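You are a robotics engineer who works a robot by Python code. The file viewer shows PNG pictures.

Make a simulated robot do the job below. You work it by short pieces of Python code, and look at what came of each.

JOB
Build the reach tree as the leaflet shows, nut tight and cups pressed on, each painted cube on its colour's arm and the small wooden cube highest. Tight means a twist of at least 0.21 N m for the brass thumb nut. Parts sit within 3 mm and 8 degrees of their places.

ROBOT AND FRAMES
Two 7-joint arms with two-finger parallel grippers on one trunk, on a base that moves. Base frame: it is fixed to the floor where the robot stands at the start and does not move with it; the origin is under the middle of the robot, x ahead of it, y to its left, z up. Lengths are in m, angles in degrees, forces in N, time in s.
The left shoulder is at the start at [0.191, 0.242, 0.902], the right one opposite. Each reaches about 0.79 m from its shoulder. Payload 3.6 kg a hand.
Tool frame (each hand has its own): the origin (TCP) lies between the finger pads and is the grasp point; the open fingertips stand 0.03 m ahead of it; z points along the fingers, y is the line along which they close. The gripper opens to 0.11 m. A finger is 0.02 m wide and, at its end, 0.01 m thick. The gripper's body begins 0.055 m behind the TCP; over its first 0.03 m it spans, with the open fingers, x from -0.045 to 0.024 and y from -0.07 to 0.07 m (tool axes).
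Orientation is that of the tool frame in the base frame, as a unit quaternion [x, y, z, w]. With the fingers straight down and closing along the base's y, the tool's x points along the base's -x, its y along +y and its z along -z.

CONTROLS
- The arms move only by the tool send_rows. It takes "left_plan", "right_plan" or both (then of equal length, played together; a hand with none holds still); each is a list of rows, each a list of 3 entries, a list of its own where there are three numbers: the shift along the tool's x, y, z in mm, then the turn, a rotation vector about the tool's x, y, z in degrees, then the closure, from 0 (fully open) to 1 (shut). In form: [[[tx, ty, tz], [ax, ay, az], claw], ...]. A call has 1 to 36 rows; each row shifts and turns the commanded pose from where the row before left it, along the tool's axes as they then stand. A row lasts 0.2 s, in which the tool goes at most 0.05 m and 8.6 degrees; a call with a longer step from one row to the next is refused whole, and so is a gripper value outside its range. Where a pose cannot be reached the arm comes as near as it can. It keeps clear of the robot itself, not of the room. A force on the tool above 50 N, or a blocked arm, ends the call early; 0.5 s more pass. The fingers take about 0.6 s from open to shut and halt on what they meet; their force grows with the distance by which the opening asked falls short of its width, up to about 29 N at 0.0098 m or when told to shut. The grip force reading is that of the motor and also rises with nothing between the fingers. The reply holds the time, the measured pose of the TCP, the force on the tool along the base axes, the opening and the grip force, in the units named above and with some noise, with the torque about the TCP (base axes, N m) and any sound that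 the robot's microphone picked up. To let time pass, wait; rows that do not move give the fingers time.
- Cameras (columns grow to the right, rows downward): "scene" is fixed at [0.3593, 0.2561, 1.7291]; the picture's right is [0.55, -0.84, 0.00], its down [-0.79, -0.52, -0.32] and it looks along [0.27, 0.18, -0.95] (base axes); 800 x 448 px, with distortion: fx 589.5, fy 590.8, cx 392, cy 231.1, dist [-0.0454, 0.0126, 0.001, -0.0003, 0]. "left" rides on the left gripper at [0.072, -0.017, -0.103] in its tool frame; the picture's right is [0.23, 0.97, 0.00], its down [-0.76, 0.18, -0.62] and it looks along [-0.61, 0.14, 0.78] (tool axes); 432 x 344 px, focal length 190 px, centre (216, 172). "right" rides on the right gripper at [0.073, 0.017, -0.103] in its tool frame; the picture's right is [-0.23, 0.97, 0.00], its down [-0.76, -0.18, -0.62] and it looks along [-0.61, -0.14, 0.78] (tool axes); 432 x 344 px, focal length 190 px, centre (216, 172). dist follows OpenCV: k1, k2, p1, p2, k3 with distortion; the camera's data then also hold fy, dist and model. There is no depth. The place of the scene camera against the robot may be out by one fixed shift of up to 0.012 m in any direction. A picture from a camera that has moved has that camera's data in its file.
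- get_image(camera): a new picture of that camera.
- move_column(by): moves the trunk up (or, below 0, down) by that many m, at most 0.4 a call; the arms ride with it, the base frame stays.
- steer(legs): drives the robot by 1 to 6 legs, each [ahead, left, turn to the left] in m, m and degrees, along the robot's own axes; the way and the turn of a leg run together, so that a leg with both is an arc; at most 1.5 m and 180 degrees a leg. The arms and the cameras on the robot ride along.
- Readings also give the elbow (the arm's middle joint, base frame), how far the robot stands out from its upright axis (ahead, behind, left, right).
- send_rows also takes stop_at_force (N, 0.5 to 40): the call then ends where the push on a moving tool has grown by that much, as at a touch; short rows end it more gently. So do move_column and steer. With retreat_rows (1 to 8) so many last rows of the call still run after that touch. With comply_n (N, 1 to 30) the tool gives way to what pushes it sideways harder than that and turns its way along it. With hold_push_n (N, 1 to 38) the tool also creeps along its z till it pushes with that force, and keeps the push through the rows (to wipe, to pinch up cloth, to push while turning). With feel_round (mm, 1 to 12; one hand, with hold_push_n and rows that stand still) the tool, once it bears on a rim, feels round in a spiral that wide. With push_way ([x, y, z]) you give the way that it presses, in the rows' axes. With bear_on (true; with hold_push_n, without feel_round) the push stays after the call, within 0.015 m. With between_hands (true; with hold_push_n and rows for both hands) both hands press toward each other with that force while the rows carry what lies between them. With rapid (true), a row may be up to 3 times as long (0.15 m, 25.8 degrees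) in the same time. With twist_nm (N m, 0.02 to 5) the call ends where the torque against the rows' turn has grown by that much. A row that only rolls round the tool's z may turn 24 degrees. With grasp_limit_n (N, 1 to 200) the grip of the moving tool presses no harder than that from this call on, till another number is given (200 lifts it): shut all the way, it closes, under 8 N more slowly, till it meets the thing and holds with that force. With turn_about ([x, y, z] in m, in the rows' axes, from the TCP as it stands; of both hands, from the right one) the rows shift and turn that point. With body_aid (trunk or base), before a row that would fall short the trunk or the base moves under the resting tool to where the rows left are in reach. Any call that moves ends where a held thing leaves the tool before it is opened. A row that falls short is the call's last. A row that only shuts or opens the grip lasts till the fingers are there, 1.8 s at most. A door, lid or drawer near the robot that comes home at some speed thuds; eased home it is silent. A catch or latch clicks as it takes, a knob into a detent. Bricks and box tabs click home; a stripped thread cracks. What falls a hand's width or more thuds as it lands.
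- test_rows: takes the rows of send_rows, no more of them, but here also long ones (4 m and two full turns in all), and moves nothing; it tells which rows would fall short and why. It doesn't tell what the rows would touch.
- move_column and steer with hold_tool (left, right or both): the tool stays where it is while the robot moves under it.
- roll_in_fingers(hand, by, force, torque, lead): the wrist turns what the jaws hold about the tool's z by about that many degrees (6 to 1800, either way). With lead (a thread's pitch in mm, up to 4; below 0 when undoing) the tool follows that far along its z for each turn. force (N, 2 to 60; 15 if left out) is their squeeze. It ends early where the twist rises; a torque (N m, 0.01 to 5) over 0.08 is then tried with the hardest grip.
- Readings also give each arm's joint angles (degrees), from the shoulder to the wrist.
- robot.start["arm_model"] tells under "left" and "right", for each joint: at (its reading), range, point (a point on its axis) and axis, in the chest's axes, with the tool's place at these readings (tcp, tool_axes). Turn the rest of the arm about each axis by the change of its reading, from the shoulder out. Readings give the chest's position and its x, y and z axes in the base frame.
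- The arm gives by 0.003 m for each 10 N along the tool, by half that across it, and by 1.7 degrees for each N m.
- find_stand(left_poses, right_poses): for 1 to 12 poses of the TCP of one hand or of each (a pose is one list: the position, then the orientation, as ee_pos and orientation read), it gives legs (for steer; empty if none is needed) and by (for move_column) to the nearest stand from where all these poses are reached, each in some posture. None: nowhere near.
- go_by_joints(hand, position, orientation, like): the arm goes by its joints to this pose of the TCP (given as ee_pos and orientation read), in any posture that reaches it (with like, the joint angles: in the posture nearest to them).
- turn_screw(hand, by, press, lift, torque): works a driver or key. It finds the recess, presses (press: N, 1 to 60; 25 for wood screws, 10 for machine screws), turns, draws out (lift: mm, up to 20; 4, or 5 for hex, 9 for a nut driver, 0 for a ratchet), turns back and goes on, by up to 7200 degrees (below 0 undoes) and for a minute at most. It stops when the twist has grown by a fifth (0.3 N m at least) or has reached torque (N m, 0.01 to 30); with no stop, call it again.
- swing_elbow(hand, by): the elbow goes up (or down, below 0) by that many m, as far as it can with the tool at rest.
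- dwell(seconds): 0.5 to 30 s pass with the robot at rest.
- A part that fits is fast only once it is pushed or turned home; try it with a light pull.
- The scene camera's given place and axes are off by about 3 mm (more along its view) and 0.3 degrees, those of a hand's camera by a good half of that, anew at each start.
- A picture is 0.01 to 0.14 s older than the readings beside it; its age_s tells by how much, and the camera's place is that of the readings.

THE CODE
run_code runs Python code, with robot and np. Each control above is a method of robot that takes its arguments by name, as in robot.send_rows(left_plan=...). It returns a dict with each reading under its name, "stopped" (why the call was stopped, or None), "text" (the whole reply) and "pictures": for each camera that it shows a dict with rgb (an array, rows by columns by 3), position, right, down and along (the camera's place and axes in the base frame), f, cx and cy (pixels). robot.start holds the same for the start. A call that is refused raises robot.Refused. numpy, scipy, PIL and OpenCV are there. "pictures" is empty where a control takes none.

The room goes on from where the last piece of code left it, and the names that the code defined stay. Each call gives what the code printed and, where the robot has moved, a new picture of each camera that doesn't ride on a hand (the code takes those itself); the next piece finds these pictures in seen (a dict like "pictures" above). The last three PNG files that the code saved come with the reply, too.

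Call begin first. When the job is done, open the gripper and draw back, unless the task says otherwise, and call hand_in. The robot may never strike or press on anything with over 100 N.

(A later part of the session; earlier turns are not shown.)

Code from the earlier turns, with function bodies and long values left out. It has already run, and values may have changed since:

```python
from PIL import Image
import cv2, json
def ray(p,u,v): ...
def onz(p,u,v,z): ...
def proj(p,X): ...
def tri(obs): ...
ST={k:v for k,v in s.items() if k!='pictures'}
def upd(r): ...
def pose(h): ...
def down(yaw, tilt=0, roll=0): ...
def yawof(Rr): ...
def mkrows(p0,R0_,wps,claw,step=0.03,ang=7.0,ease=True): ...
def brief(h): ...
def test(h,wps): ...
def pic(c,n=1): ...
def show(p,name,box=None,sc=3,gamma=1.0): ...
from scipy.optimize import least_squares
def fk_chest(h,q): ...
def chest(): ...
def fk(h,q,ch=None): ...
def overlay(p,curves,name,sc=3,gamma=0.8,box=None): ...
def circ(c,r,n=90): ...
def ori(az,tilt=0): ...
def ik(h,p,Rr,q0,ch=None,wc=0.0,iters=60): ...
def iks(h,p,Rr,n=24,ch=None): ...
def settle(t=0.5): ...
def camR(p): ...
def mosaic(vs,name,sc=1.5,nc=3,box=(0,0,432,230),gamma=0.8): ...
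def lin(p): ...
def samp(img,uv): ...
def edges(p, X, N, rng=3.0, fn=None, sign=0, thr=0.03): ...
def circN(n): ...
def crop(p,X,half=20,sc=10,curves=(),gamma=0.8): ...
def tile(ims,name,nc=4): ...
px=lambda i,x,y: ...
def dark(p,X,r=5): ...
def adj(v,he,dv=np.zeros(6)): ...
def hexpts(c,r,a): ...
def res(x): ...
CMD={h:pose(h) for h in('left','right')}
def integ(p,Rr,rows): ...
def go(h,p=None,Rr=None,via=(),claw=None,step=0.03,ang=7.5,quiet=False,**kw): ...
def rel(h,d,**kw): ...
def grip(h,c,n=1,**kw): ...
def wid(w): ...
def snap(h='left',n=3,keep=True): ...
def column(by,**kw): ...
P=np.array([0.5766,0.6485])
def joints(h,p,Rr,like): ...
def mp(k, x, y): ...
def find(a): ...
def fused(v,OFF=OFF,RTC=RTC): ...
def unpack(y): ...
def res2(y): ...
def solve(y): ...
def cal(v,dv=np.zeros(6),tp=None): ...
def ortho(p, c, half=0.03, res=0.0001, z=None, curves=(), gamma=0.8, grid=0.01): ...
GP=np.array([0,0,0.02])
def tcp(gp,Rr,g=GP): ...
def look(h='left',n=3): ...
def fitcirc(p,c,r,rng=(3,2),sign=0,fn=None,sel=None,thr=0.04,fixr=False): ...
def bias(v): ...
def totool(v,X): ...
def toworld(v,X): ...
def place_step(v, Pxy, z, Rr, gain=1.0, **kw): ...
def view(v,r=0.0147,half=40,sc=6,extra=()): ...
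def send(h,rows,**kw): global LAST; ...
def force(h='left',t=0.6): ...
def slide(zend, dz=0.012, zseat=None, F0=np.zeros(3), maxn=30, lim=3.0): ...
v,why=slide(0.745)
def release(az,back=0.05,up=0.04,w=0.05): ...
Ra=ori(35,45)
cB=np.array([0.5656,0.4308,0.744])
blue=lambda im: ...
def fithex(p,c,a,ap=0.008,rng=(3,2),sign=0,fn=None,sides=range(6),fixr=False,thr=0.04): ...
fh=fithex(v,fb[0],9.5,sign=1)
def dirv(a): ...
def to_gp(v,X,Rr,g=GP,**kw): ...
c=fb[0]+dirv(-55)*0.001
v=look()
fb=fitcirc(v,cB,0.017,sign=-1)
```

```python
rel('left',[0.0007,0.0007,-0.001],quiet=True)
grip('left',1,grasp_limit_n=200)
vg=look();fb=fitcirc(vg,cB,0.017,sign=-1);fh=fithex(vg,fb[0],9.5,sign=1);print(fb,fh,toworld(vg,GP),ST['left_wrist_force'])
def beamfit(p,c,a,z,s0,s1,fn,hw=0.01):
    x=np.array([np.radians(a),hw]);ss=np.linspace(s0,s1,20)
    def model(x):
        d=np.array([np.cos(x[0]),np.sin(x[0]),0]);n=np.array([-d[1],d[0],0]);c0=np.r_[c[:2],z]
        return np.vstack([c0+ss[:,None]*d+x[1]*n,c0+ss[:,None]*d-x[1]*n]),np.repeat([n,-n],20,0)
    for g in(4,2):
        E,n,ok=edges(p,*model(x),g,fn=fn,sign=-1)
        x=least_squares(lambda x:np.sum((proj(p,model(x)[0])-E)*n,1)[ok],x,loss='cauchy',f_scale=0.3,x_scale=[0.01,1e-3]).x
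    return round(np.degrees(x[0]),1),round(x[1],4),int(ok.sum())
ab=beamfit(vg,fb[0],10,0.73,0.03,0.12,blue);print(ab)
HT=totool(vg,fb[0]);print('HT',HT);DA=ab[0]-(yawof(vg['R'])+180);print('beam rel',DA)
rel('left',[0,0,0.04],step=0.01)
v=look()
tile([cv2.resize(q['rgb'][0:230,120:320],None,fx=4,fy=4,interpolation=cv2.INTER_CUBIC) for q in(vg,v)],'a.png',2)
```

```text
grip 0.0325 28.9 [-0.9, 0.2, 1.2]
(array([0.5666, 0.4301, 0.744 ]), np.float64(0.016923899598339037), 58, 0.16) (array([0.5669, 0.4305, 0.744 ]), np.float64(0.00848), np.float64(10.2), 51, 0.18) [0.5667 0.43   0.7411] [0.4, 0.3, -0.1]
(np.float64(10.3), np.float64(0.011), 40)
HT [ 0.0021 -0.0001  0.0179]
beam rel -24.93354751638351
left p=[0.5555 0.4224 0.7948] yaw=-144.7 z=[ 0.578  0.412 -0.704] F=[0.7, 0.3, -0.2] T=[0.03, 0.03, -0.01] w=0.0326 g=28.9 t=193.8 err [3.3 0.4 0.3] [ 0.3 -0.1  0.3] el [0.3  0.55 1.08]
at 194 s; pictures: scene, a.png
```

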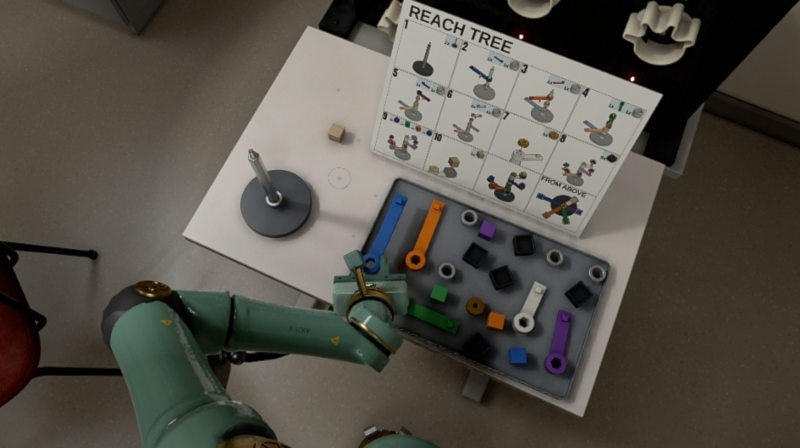

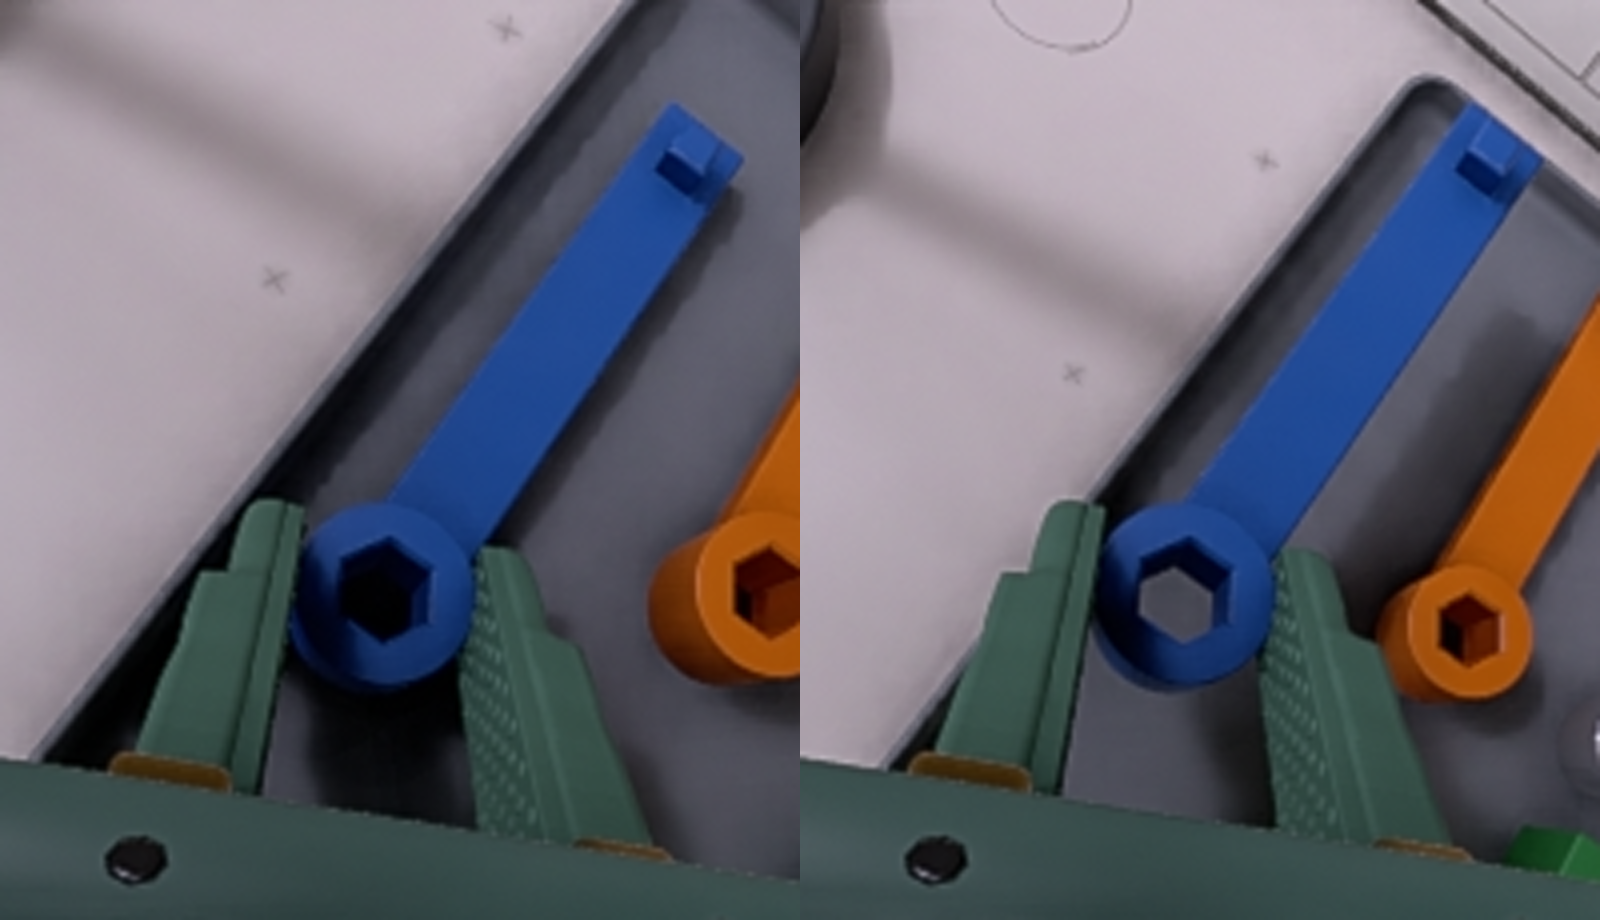

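```python
AZ=5.3-DA;Rp=ori(AZ,45)
wps=[(tcp([0.58,0.46,0.90],Rp),Rp),(tcp([0.605,0.55,0.99],Rp),Rp),(tcp([*P,0.99],Rp,HT),Rp)]
t=test('left',wps);print(t)
if 'every' in t:
    go('left',*wps[-1],via=wps[:-1])
    go('left',tcp([*P,0.974],Rp,HT),Rp,step=0.01)
    v=look();ims=[]
    def hview(v,half=40,sc=8): return view(v,0.017,half,sc,[(hexpts(toworld(v,HT),0.0098,np.radians(yawof(v['R'])+180+DA+30)),(255,255,255))])
    ims.append(hview(v))
    for z in(0.962,0.953):
        v,st=place_step(v,P,z,Rp,gain=0.6,step=0.002,stop_at_force=2.5);ims.append(hview(v))
    print(yawof(v['R'])+180+DA)
    tile(ims,'a.png',3)
```

```text
every row is in reach
left p=[0.5655 0.6406 1.0017] yaw=-149.6 z=[ 0.612  0.359 -0.704] F=[0.8, 0.3, 0.0] T=[0.01, 0.01, -0.01] w=0.0326 g=29.4 t=198.1 err [ 1.1 -0.7  0.5] [ 0.1 -0.2  0.2] el [0.23 0.61 1.33]
left p=[0.5659 0.6413 0.985 ] yaw=-149.6 z=[ 0.612  0.359 -0.704] F=[0.3, -0.8, -1.3] T=[0.01, 0.04, -0.01] w=0.0326 g=28.9 t=199.0 err [ 1.5  0.  -0.2] [ 0.1 -0.2  0.2] el [0.24 0.61 1.31]
top [0.577  0.6482 0.9605] off [ 0.4 -0.3] F [0.7, -0.8, 0.2] T [0.01, 0.05, -0.02] w 0.0326 
top [0.5779 0.6476 0.9544] off [ 1.3 -0.9] F [-0.5, -0.3, -0.1] T [-0.02, -0.01, -0.02] w 0.0326 
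5.470863263165928
at 204 s; pictures: scene, a.png
```

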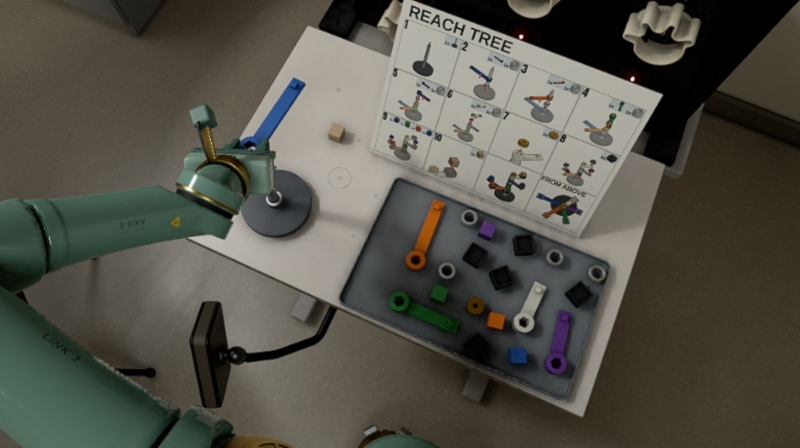

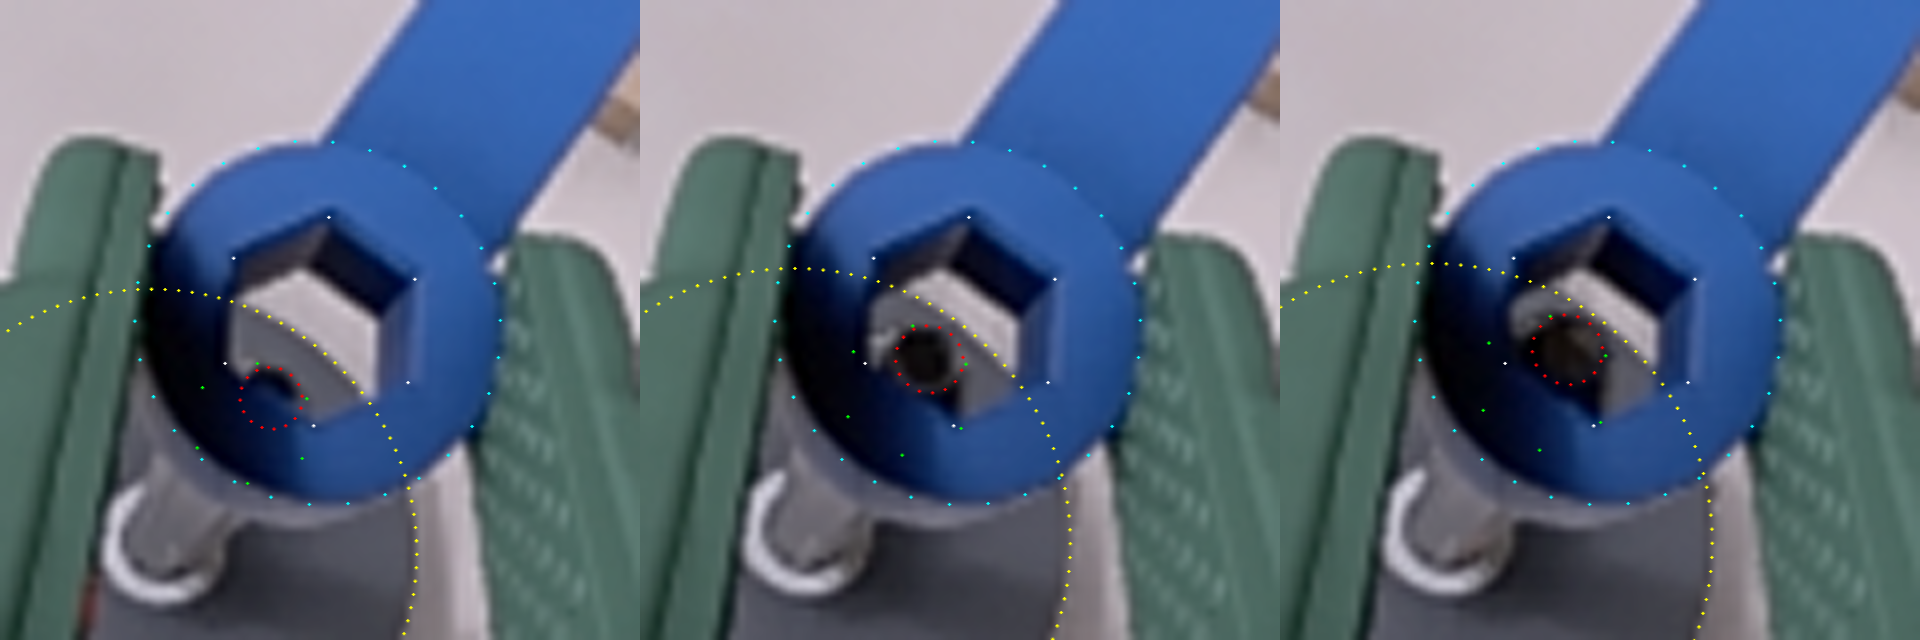

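```python
v,st=place_step(v,P,0.951,Rp,gain=0.7,step=0.002,stop_at_force=2.5)
v,why=slide(0.91,dz=0.007);print(why)
Image.fromarray(hview(v)).save('a.png')
```

```text
top [0.576  0.6467 0.9505] off [-0.6 -1.8] F [-0.1, 0.4, -1.3] T [0.0, 0.02, 0.02] w 0.0326 
top [0.576  0.6468 0.9506] off [-0.6 -1.7] F [-0.1 -0.5  0.1] T [0.02, 0.05, -0.02]
top [0.5758 0.6491 0.9435] off [-0.8  0.6] F [ 0.6  0.6 -0.9] T [-0.03, 0.02, 0.02]
  >> stopped in row 4 (left hand): the force on the tool changed by as much as was asked;  []
top [0.5769 0.6489 0.9403] off [0.3 0.4] F [ 1.9  1.2 -0.1] T [0.08, -0.04, 0.04]
top [0.577  0.6489 0.9403] off [0.4 0.4] F [ 1.7  0.8 -0.2] T [0.07, 0.0, 0.0]
top [0.5765 0.6486 0.9335] off [-0.1  0.1] F [ 1.5  1.  -1.6] T [0.02, 0.0, 0.01]
top [0.5769 0.649  0.9268] off [0.3 0.5] F [-0.7 -0.2 -0.8] T [0.03, 0.03, 0.03]
top [0.5766 0.6485 0.9192] off [0. 0.] F [ 0.8 -2.5  0. ] T [-0.03, -0.02, -0.06]
top [0.5774 0.6481 0.9194] off [ 0.8 -0.4] F [-1.6  1.  -0.1] T [0.01, 0.09, 0.02]
top [0.5769 0.6484 0.9137] off [ 0.3 -0.1] F [ 0.1 -0.8 -0.3] T [-0.02, 0.03, 0.03]
top [0.5762 0.6484 0.9088] off [-0.4 -0.1] F [-0.7  0.7 -1.2] T [-0.02, 0.08, -0.02]
end
at 225 s; pictures: scene, a.png
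```

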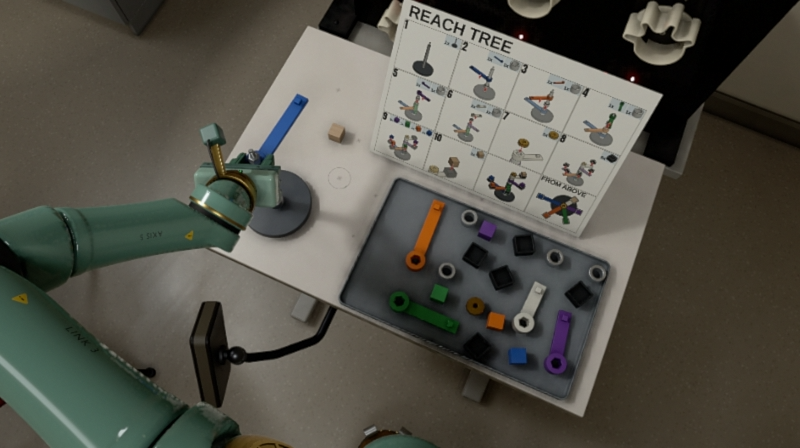

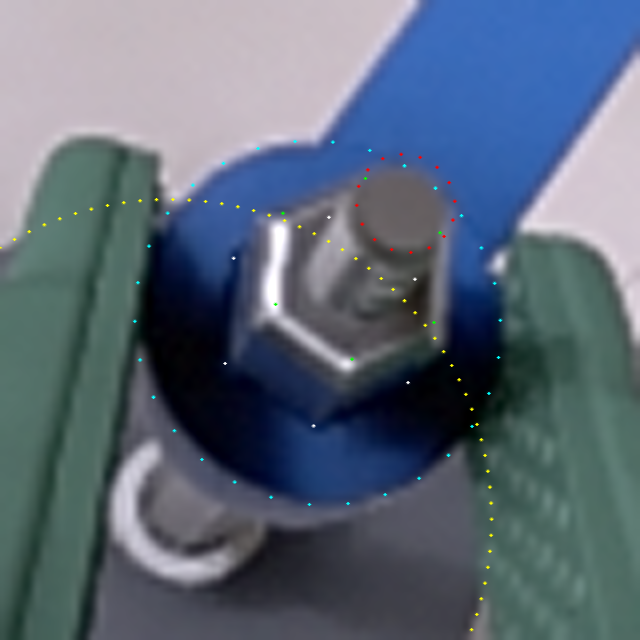

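```python
v,why=slide(0.82);print(why)
print(fk('left',ST['left_joint angles'])[2][3:])
if why=='end':
    v,why=slide(0.765);print(why);print(fk('left',ST['left_joint angles'])[2][3:])
show(v,'a.png',gamma=0.8,sc=2)
```

```text
top [0.5762 0.6485 0.9088] off [-0.4 -0. ] F [-0.1  0.5  0.7] T [-0.02, 0.05, -0.01]
top [0.5771 0.6487 0.8966] off [0.5 0.2] F [-0.9  0.2 -0.1] T [0.01, 0.05, -0.04]
  >> stopped in row 3 (left hand): the force on the tool changed by as much as was asked;  []
top [0.578  0.6492 0.8964] off [1.4 0.7] F [-4.3  0.9 -1.3] T [-0.02, 0.06, 0.01]
top [0.5774 0.6479 0.8963] off [ 0.8 -0.6] F [-0.2  1.2  0. ] T [0.01, 0.0, -0.03]
top [0.5771 0.6489 0.8846] off [0.5 0.4] F [ 0.  -2.7  0.2] T [-0.07, -0.01, -0.04]
top [0.5771 0.6489 0.8843] off [0.5 0.4] F [-0.2 -1.7  0.3] T [-0.03, 0.01, 0.01]
top [0.576  0.6489 0.8721] off [-0.6  0.4] F [ 1.4  1.5 -0.2] T [0.03, -0.02, -0.01]
top [0.576  0.6488 0.872 ] off [-0.6  0.3] F [ 1.7  0.9 -1.1] T [0.03, 0.0, 0.0]
top [0.5772 0.6493 0.8593] off [0.6 0.8] F [-1.1  0.4 -1.4] T [-0.04, -0.02, 0.01]
top [0.5769 0.6486 0.848 ] off [0.3 0.1] F [-0.8 -0.3 -0.4] T [-0.02, 0.05, 0.01]
  >> stopped in row 6 (left hand): the force on the tool changed by as much as was asked;  []
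top [0.5769 0.6492 0.8373] off [0.3 0.7] F [-2.1 -0.2 -0.8] T [-0.04, 0.03, 0.01]
top [0.5769 0.6492 0.8374] off [0.3 0.7] F [-1.4 -0.9 -0.5] T [0.0, 0.05, -0.02]
top [0.5763 0.6487 0.8246] off [-0.3  0.2] F [ 0.4 -0.4  0.2] T [0.0, 0.01, 0.02]
top [0.5768 0.6494 0.8209] off [0.2 0.9] F [ 0.2  0.9 -0.1] T [0.0, 0.01, 0.02]
end
[[0.2778 0.6073 1.1992]
 [0.3339 0.6157 1.1209]
 [0.4475 0.5731 0.9671]
 [0.4811 0.5929 0.9284]]
top [0.5769 0.6496 0.821 ] off [0.3 1.1] F [ 0.4  0.6 -0.2] T [-0.01, 0.05, 0.0]
top [0.5759 0.6484 0.8097] off [-0.7 -0.1] F [ 2.5 -1.8  0.7] T [-0.08, -0.02, -0.02]
top [0.5765 0.6485 0.8082] off [-0.1 -0. ] F [-0.8 -1.  -0.8] T [0.0, 0.04, 0.01]
  >> stopped in row 5 (left hand): the force on the tool changed by as much as was asked;  []
top [0.5768 0.6478 0.8041] off [ 0.2 -0.7] F [0.8 2.  0. ] T [0.01, 0.01, -0.02]
top [0.577  0.6474 0.804 ] off [ 0.4 -1.1] F [-0.4  0.2 -0.1] T [0.02, 0.04, 0.0]
top [0.5765 0.6488 0.7931] off [-0.1  0.3] F [-0.3 -0.4 -0.3] T [-0.04, 0.02, -0.02]
  >> stopped in row 6 (left hand): the force on the tool changed by as much as was asked;  []
top [0.5772 0.6492 0.7796] off [0.6 0.7] F [-3.  -0.5 -1.1] T [-0.06, 0.05, 0.0]
  >> stopped in row 1 (left hand): the force on the tool changed by as much as was asked;  []
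top [0.5763 0.6494 0.7801] off [-0.3  0.9] F [ 1.1 -3.3  0. ] T [-0.04, -0.05, -0.06]
top [0.5763 0.6494 0.7799] off [-0.3  0.9] F [ 2.2  0.5 -0.4] T [-0.01, -0.02, -0.01]
top [0.5762 0.6492 0.7801] off [-0.4  0.7] F [ 1.8 -2.1 -1.4] T [-0.06, 0.03, -0.04]
top [0.5763 0.6494 0.7806] off [-0.3  0.9] F [-0.3 -0.6  0.4] T [0.0, 0.03, -0.02]
  >> stopped in row 5 (left hand): the force on the tool changed by as much as was asked;  []
top [0.5762 0.6491 0.7755] off [-0.4  0.6] F [1.5 1.  1.4] T [0.03, -0.06, 0.02]
  >> stopped in row 3 (left hand): the force on the tool changed by as much as was asked;  []
top [0.5761 0.6492 0.7757] off [-0.5  0.7] F [ 2.5 -0.6  1.8] T [-0.01, -0.08, -0.04]
top [0.5762 0.6492 0.7757] off [-0.4  0.7] F [-1.1  0.3  2.4] T [0.0, -0.03, 0.03]
bears
[[0.2859 0.5951 1.1605]
 [0.338  0.6072 1.0799]
 [0.4469 0.5724 0.921 ]
 [0.4806 0.5923 0.8823]]
at 285 s; pictures: scene, a.png
```

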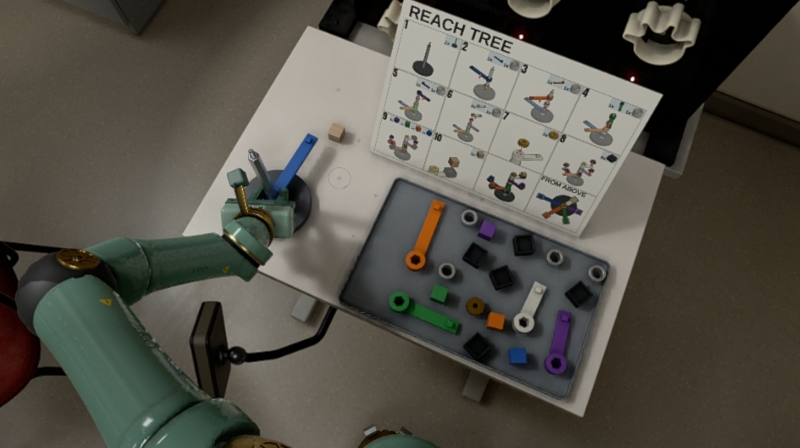

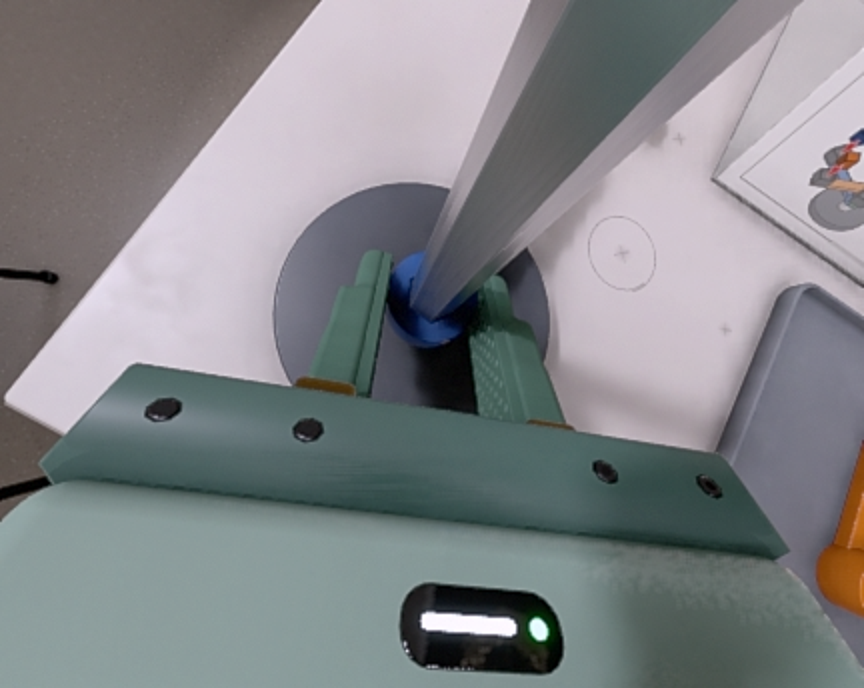

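```python
release(AZ,back=0.04,up=0.05,w=0.052)
v=look();show(v,'a.png',gamma=0.8,box=(60,0,380,230),sc=3)
def hover(c,az,tilt,r,w,via=(),h=0.04,g=GP,**kw):
    global Ra
    Ra=ori(az,tilt)
    wps=list(via)+[(tcp(np.array(c)+[0,0,h],Ra,g),Ra)]
    t=test('left',wps+[(tcp(c,Ra,g),Ra)])
    if 'every' not in t: print(t);raise Exception('reach')
    go('left',*wps[-1],via=wps[:-1],claw=wid(w))
    v=look();f=fitcirc(v,c,r,**kw);print(f,v['q'])
    Image.fromarray(ortho(v,f[0],0.05,0.000125,curves=[(circ(f[0],f[1],40),(255,0,0))])).save('b.png')
    return v,f
v,f=hover([0.6384,0.3194,0.740],10,45,0.0147,0.039,via=[(tcp([0.56,0.52,0.86],ori(25,45)),ori(25,45)),(tcp([0.635,0.33,0.83],ori(10,45)),ori(10,45))],sign=-1)
```

```text
grip 0.0517 0.0 [-0.2, -0.4, -0.6]
left p=[0.6244 0.3155 0.7927] yaw=-169.9 z=[ 0.695  0.126 -0.708] F=[-0.6, -0.4, -0.2] T=[0.0, 0.01, 0.01] w=0.0386 g=0.1 t=293.8 err [-0.1 -1.4 -1.4] [0.1 0.1 0.1] el [0.35 0.51 1.05]
(array([0.6385, 0.3185, 0.74  ]), np.float64(0.014520949066958843), 113, 0.21) [28.3, 46.8, -73.6, 104.1, 8.6, -72.8, -67.4]
at 294 s; pictures: scene, a.png, b.png
```

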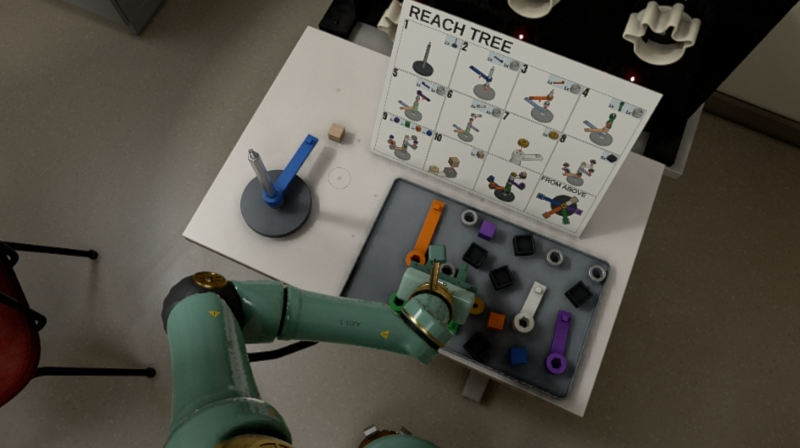

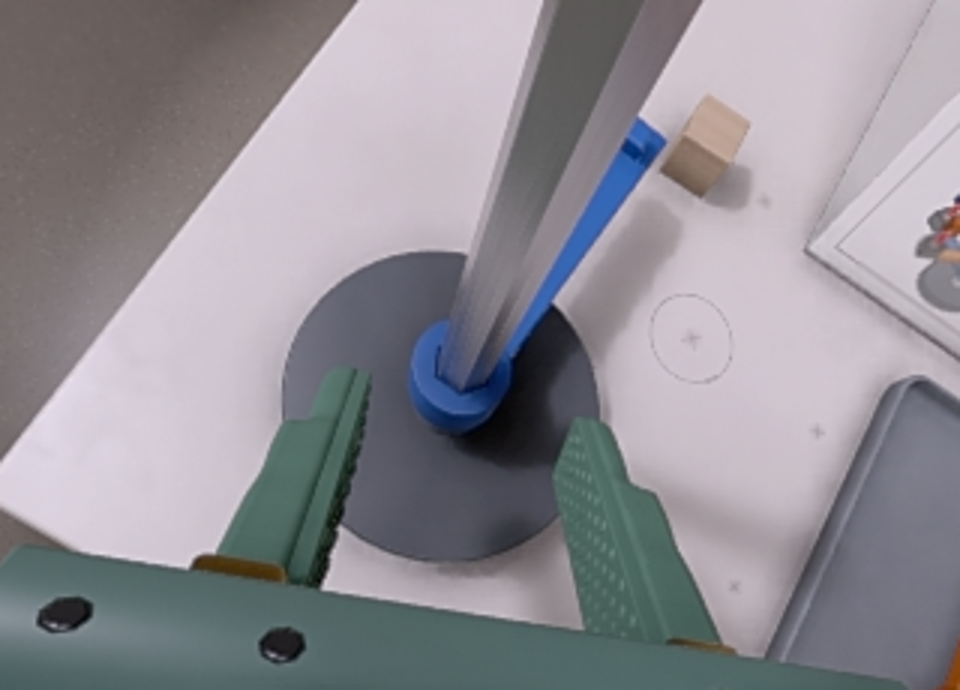

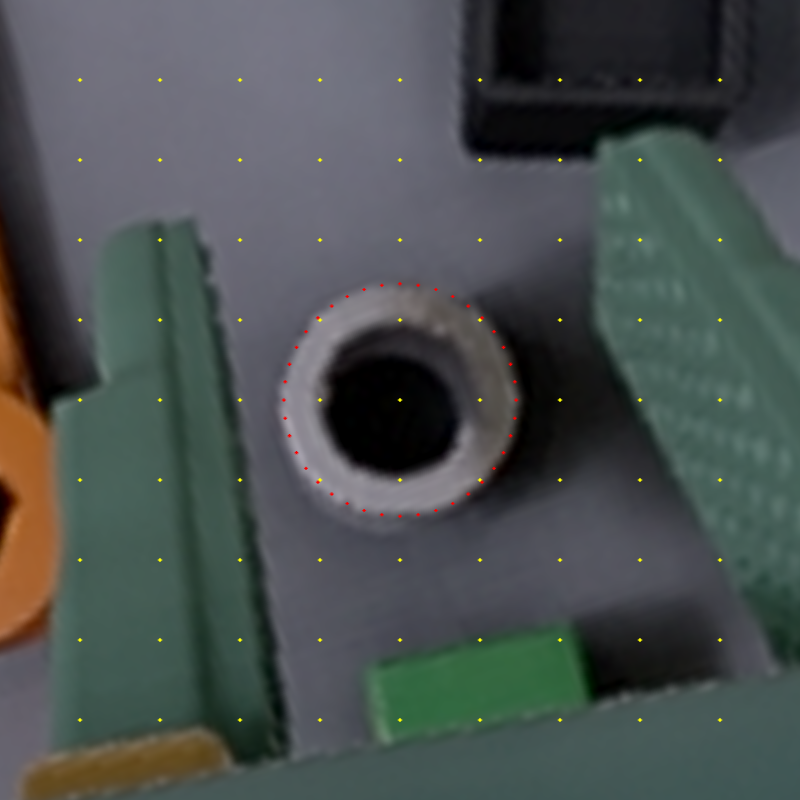

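```python
def pick(v,c,r,zg,lim=20,g=GP,lift=0.04,**kw):
    global HT,vg
    c=np.array(c)
    to_gp(v,[*c[:2],zg+0.012],Ra,g,step=0.006,stop_at_force=3)
    v=look();print(toworld(v,g))
    d=np.r_[(c[:2]-toworld(v,g)[:2])*0.6,zg-toworld(v,g)[2]]
    r_=rel('left',d,quiet=True,step=0.002,stop_at_force=2.5)
    if r_['stopped']: rel('left',[0,0,0.0015],quiet=True)
    v=look();F=force();print('at',toworld(v,g),F)
    if toworld(v,g)[2]>zg+0.004: raise Exception('high')
    grip('left',1,grasp_limit_n=lim)
    vg=look();f=fitcirc(vg,np.r_[toworld(vg,g)[:2],c[2]],r,**kw);HT=totool(vg,f[0]);print(f,'HT',HT)
    a=crop(vg,f[0],40,8,[(circ(f[0],f[1],30),(255,0,0))])[0]
    return f,a
def above(az,tilt,zs,via,r=0.0147):
    global Rp
    Rp=ori(az,tilt);wps=list(via)+[(tcp([*P,0.99],Rp,HT),Rp)]
    t=test('left',wps)
    if 'every' not in t: print(t);raise Exception('reach')
    go('left',*wps[-1],via=wps[:-1])
    go('left',tcp([*P,zs[0]],Rp,HT),Rp,step=0.01)
    v=look();ims=[]
    for z in zs[1:]:
        v,st=place_step(v,P,z,Rp,gain=0.6,step=0.002,stop_at_force=2.5);ims.append(view(v,r,40,8))
        if st:break
    return v,ims
f,a=pick(v,f[0],0.0147,0.7395,sign=-1)
rel('left',[0,0,0.05],step=0.015)
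assert 0.027<ST['left_gripper_width']<0.030
v,ims=above(50,45,[0.968,0.956,0.948],[(tcp([0.61,0.45,0.91],ori(25,45)),ori(25,45)),(tcp([0.60,0.56,0.99],ori(40,45)),ori(40,45))])
tile([a]+ims,'a.png',3)
```

```text
[0.6406 0.3189 0.7536]
at [0.6372 0.3203 0.7383] [ 0.9 -0.1  1.5]
grip 0.0283 17.4 [-0.8, 0.0, 2.4]
(array([0.638 , 0.3201, 0.74  ]), np.float64(0.014450307637228417), 106, 0.2) HT [0.002  0.0005 0.0199]
left p=[0.624  0.3159 0.8002] yaw=-170.0 z=[ 0.699  0.123 -0.705] F=[0.2, 0.2, 0.1] T=[-0.01, 0.0, 0.02] w=0.0279 g=17.8 t=302.6 err [ 0.8 -0.4 -3. ] [-0.  -0.2  0. ] el [0.35 0.51 1.05]
left p=[0.5647 0.6359 1.0028] yaw=-130.1 z=[ 0.457  0.541 -0.706] F=[0.0, -0.4, -0.1] T=[0.0, 0.01, 0.02] w=0.0279 g=17.9 t=306.4 err [-1.6 -1.   0.1] [ 0.  -0.1 -0.1] el [0.25 0.62 1.3 ]
left p=[0.5664 0.6358 0.9787] yaw=-129.8 z=[ 0.453  0.543 -0.707] F=[0.2, 0.5, 0.3] T=[0.02, 0.02, 0.02] w=0.0279 g=17.4 t=307.7 err [ 0.1 -1.1 -2. ] [-0.  -0.   0.2] el [0.26 0.61 1.28]
top [0.5758 0.6489 0.9561] off [-0.8  0.4] F [0.5, 1.1, -0.6] T [-0.02, -0.01, 0.0] w 0.0279 
top [0.5765 0.6484 0.9478] off [-0.1 -0.1] F [-0.9, 0.1, -0.2] T [0.01, -0.01, 0.04] w 0.0279
at 312 s; pictures: scene, a.png
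```

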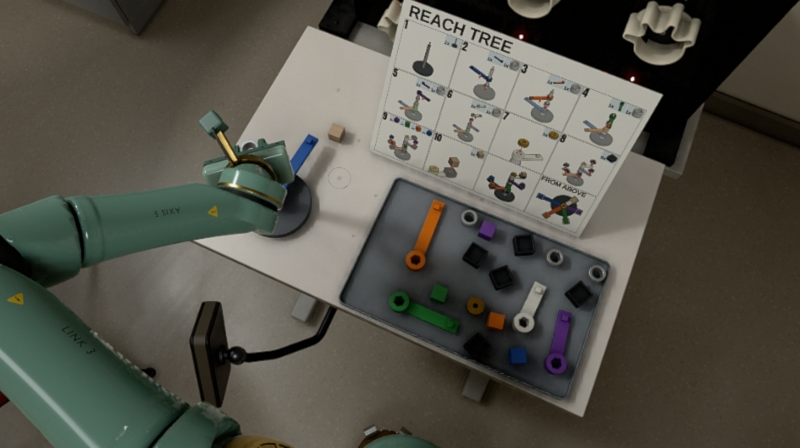

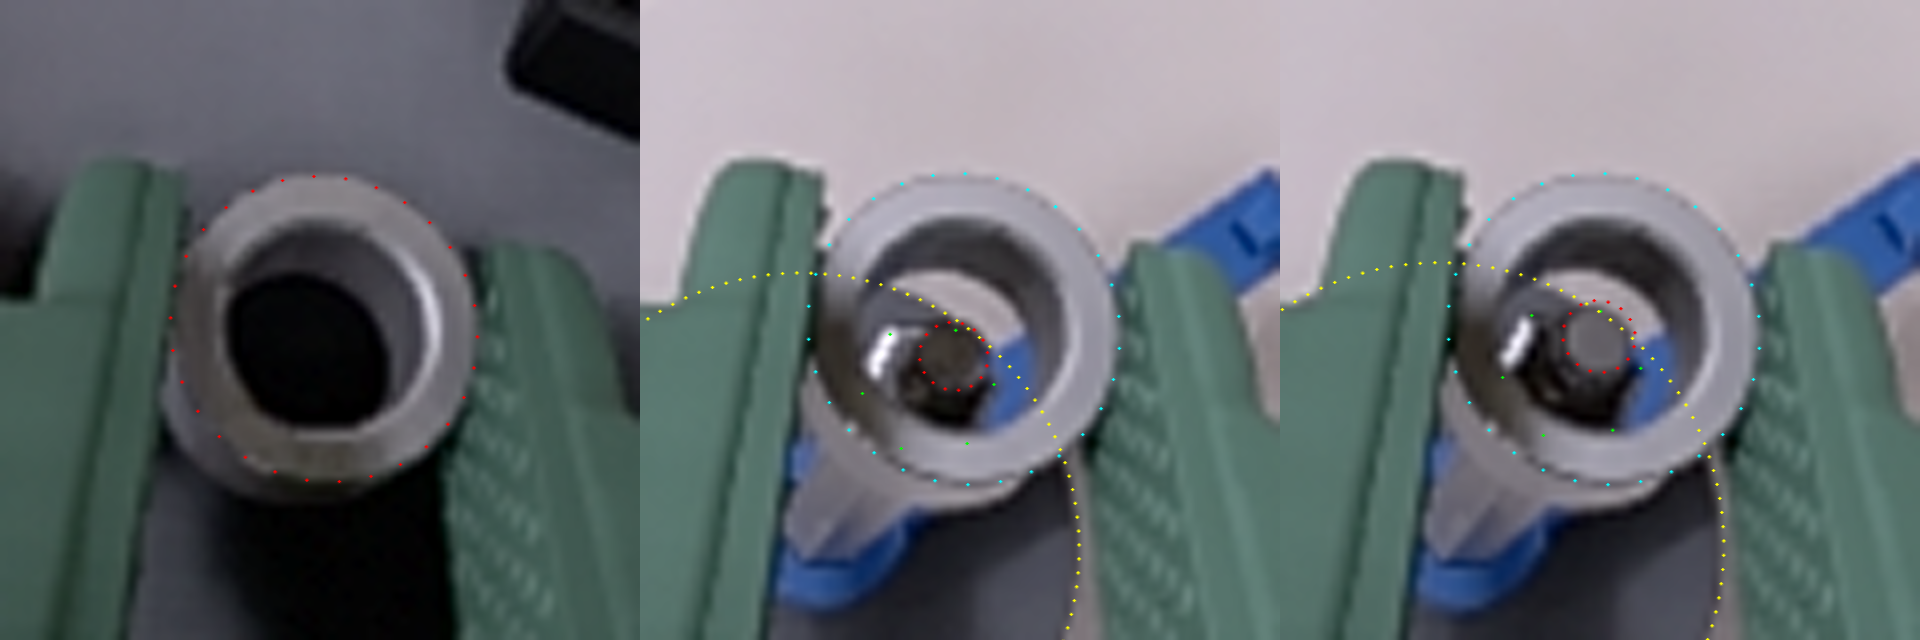

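```python
import io,contextlib
def qslide(*a,**k):
    b=io.StringIO()
    with contextlib.redirect_stdout(b): v,why=slide(*a,**k)
    ls=[l for l in b.getvalue().split('\n') if l.startswith('top')]
    oth=[l for l in b.getvalue().split('\n') if l and not l.startswith('top') and not l.endswith('asked;  []')]
    print(len(ls),'steps',why,oth);print('\n'.join(ls[-2:]));return v,why
v,why=qslide(0.915,dz=0.008)
if why=='end': v,why=qslide(0.785)
show(v,'a.png',gamma=0.8,sc=2)
```

```text
7 steps end []
top [0.5771 0.6486 0.9233] off [0.5 0.1] F [0.2 0.4 0.5] T [0.03, -0.02, 0.0]
top [0.5773 0.6485 0.9141] off [ 0.7 -0. ] F [ 0.   0.7 -0.2] T [0.02, 0.02, 0.0]
14 steps bears []
top [0.5768 0.6487 0.8033] off [0.2 0.2] F [ 0.5  0.2 -0.9] T [0.0, -0.01, -0.01]
top [0.5777 0.6486 0.7916] off [1.1 0.1] F [0.3 0.6 1.3] T [0.04, 0.0, 0.02]
at 360 s; pictures: scene, a.png
```

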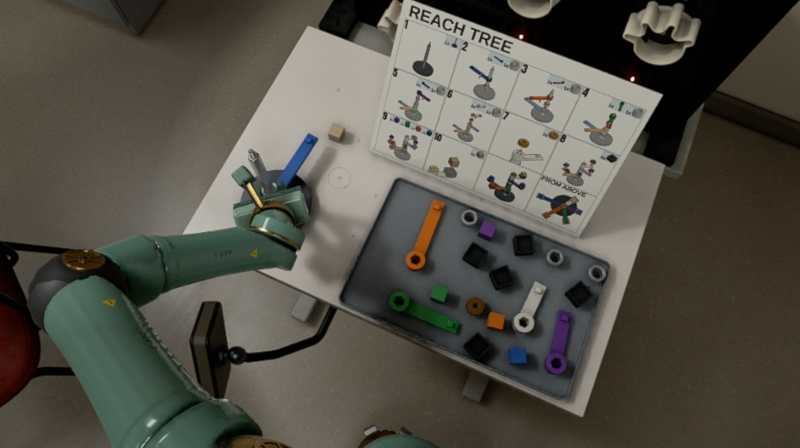

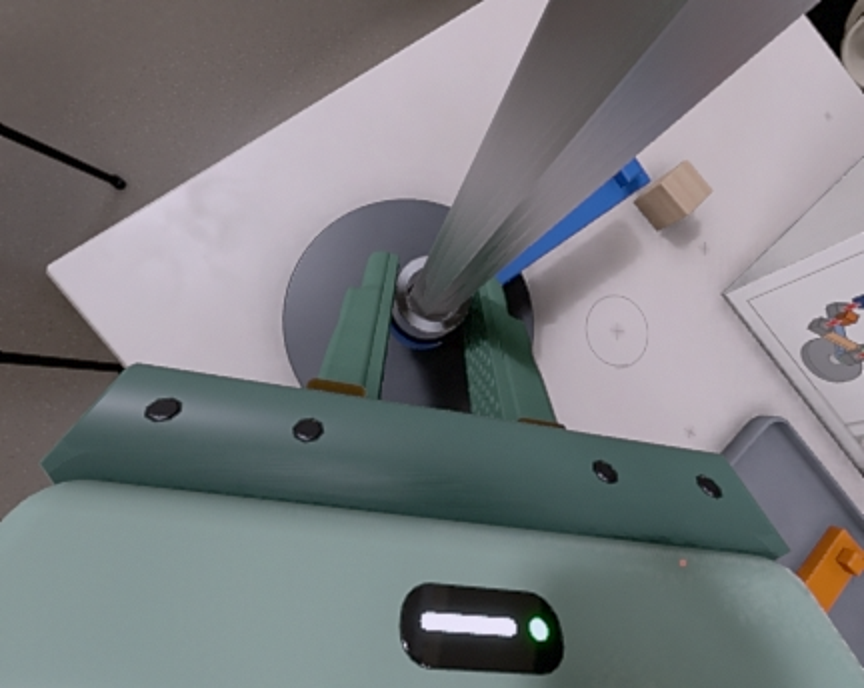

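```python
release(50,back=0.04,up=0.04,w=0.05)
v=look();show(v,'a.png',gamma=0.8,box=(60,0,380,230),sc=3)
orange=lambda im:im[...,0]-im[...,2]
v,f=hover([0.6231,0.3753,0.744],10,45,0.017,0.046,via=[(tcp([0.56,0.52,0.86],ori(25,45)),ori(25,45)),(tcp([0.62,0.38,0.83],ori(10,45)),ori(10,45))],sign=-1)
print(fithex(v,f[0],11,sign=1),beamfit(v,f[0],11,0.73,0.03,0.1,orange))
```

```text
grip 0.05 0.0 [-0.2, 0.6, -0.6]
left p=[0.6091 0.3714 0.7998] yaw=-169.7 z=[ 0.699  0.126 -0.704] F=[-0.1, -0.2, 0.6] T=[0.02, 0.01, -0.04] w=0.0463 g=0.0 t=367.0 err [-0.1 -1.4  1.7] [-0.  -0.3  0.3] el [0.32 0.55 1.08]
(array([0.6239, 0.376 , 0.744 ]), np.float64(0.016963161480864606), 104, 0.12) [23.7, 55.6, -69.8, 107.1, 5.4, -65.3, -68.3]
(array([0.6239, 0.3764, 0.744 ]), np.float64(0.00839), np.float64(11.6), 51, 0.1) (np.float64(11.6), np.float64(0.011), 40)
at 368 s; pictures: scene, a.png, b.png
```

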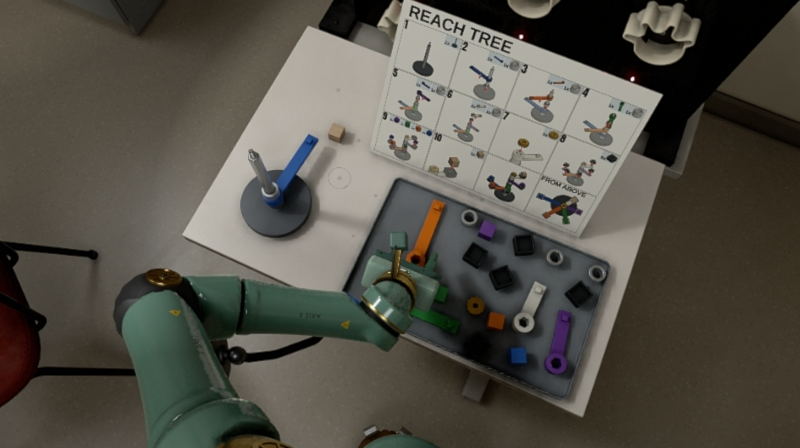

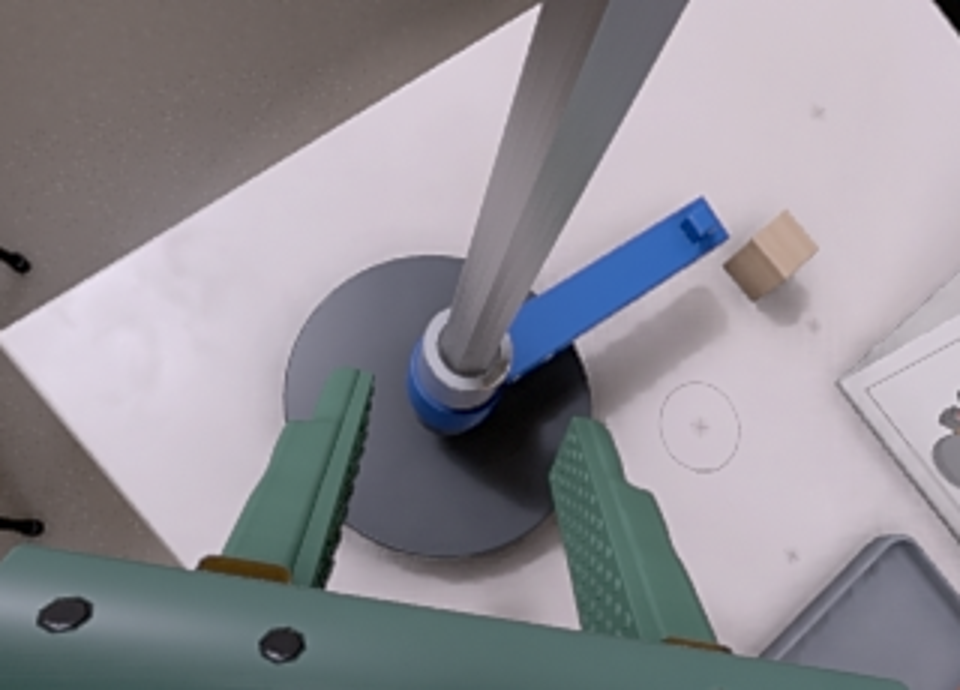

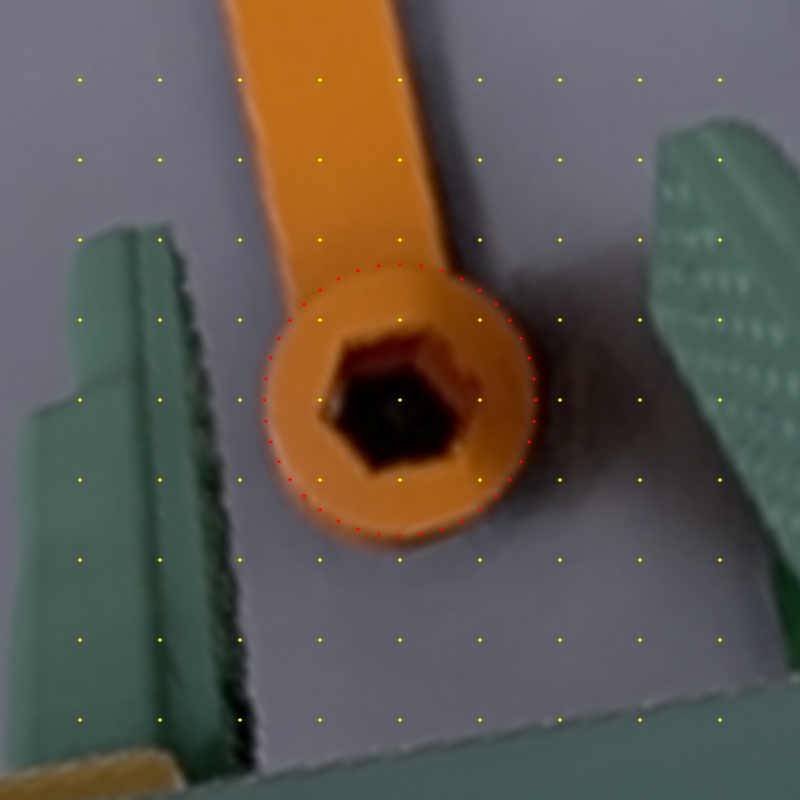

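```python
f,a=pick(v,f[0],0.017,0.7405,lim=200,sign=-1)
ab=beamfit(vg,f[0],11.6,0.73,0.03,0.1,orange);DA=ab[0]-(yawof(vg['R'])+180);print(ab,DA,fithex(vg,f[0],11,sign=1))
rel('left',[0,0,0.05],step=0.012)
assert 0.031<ST['left_gripper_width']<0.035
AZ=65.3-DA
v,ims=above(AZ,45,[0.974,0.961,0.952],[(tcp([0.62,0.43,0.91],ori(15,45)),ori(15,45)),(tcp([0.62,0.54,0.995],ori(35,45)),ori(35,45))],0.017)
tile([a,ims[0],hview(v)],'a.png',3)
```

```text
[0.6252 0.3768 0.7512]
at [0.6243 0.3758 0.7404] [ 0.   0.  -0.7]
grip 0.0328 28.3 [1.4, 0.3, 1.2]
(array([0.6228, 0.3753, 0.744 ]), np.float64(0.01680303179558447), 69, 0.18) HT [0.0015 0.     0.0161]
(np.float64(11.6), np.float64(0.0111), 40) 1.3363535831380542 (array([0.6229, 0.3754, 0.744 ]), np.float64(0.00807), np.float64(11.8), 54, 0.13)
left p=[0.6113 0.3726 0.806 ] yaw=-169.6 z=[ 0.697  0.127 -0.706] F=[-0.3, 0.0, -0.3] T=[0.0, 0.02, -0.01] w=0.0328 g=28.1 t=375.4 err [ 1.9 -1.1  1.3] [-0.1 -0.1  0.4] el [0.32 0.54 1.08]
left p=[0.5692 0.6367 1.0007] yaw=-115.8 z=[ 0.314  0.638 -0.703] F=[-0.1, 0.1, -0.6] T=[0.01, -0.02, 0.0] w=0.0328 g=29.1 t=379.3 err [-1.9 -0.6  0.4] [ 0.1 -0.5  0.2] el [0.27 0.61 1.26]
left p=[0.5711 0.6345 0.9851] yaw=-115.8 z=[ 0.313  0.639 -0.702] F=[0.3, -0.1, -0.7] T=[-0.02, -0.02, 0.01] w=0.0328 g=28.8 t=380.2 err [-0.  -2.8  0.8] [ 0.2 -0.4  0.2] el [0.27 0.61 1.25]
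top [0.5761 0.6496 0.9604] off [-0.5  1.1] F [-0.1, 1.1, -1.1] T [-0.02, -0.01, -0.03] w 0.0328 
top [0.5767 0.6476 0.9524] off [ 0.1 -0.9] F [-0.2, 0.2, -0.6] T [-0.06, 0.04, 0.0] w 0.0328
at 385 s; pictures: scene, a.png
```

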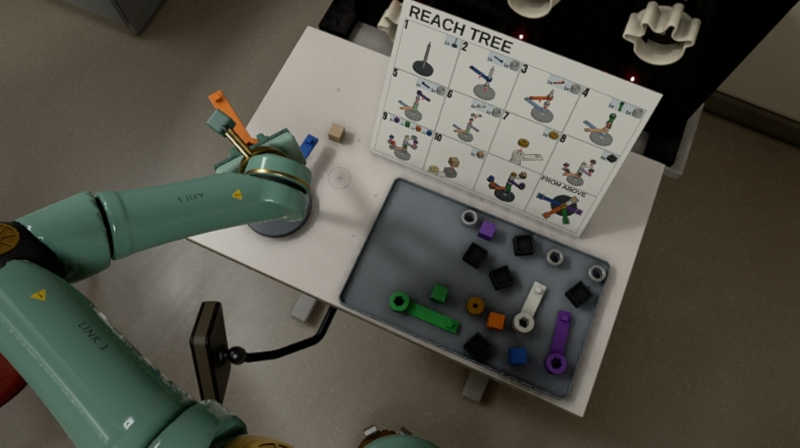

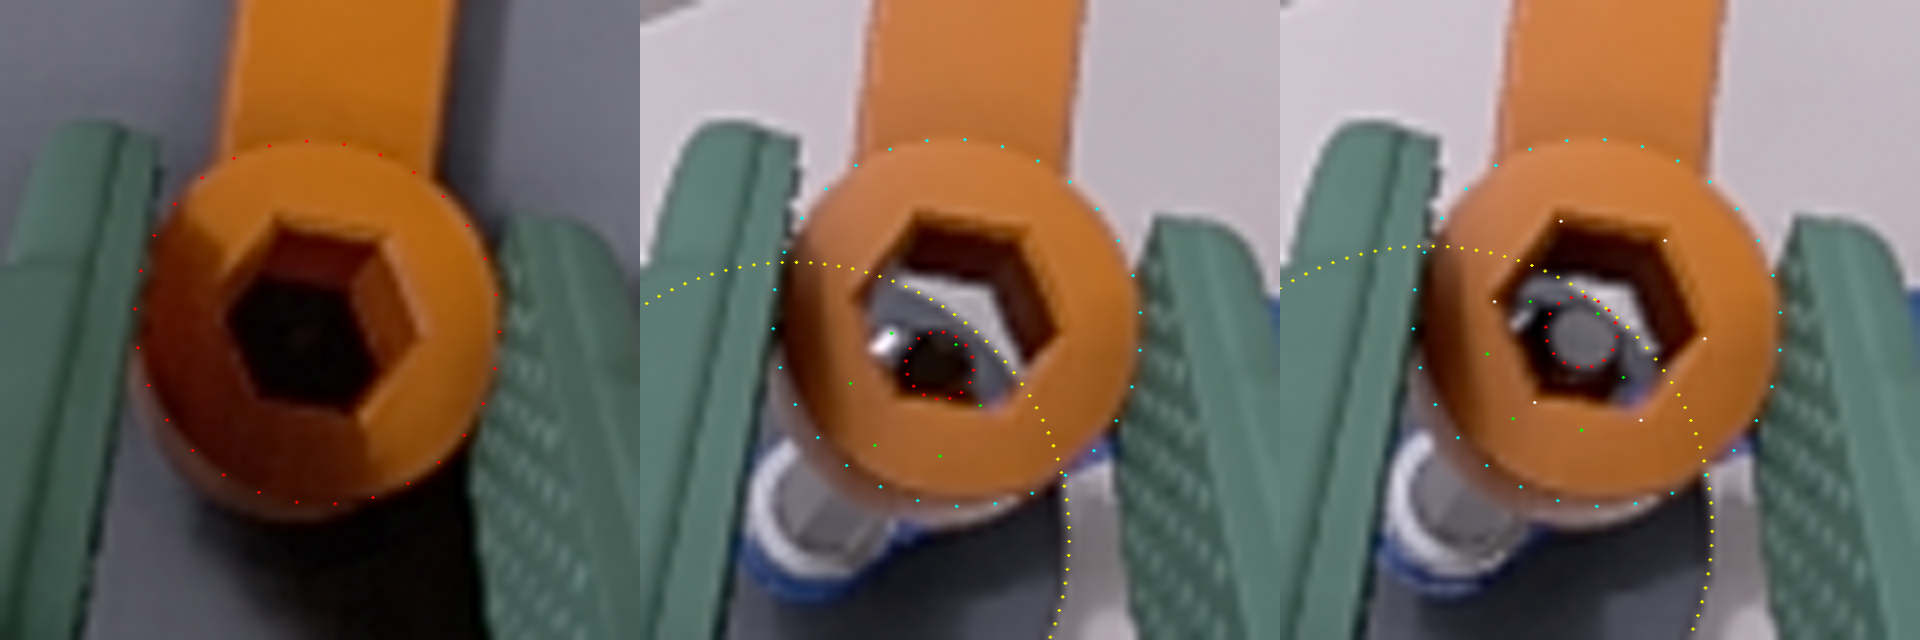

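```python
v,why=qslide(0.915,dz=0.007)
if why=='end': v,why=qslide(0.805)
show(v,'a.png',gamma=0.8,sc=2)
```

```text
26 steps end []
top [0.5764 0.6484 0.922 ] off [-0.2 -0.1] F [1.  1.  0.6] T [0.03, -0.05, -0.07]
top [0.576  0.6473 0.9154] off [-0.6 -1.2] F [-0.8  0.6  0.7] T [0.02, 0.04, -0.01]
30 steps count []
top [0.5768 0.648  0.8488] off [ 0.2 -0.5] F [-2.  -0.9 -2.6] T [0.0, 0.01, -0.03]
top [0.5768 0.648  0.849 ] off [ 0.2 -0.5] F [-2.   0.8 -2.6] T [0.02, 0.03, 0.01]
at 495 s; pictures: scene, a.png
```

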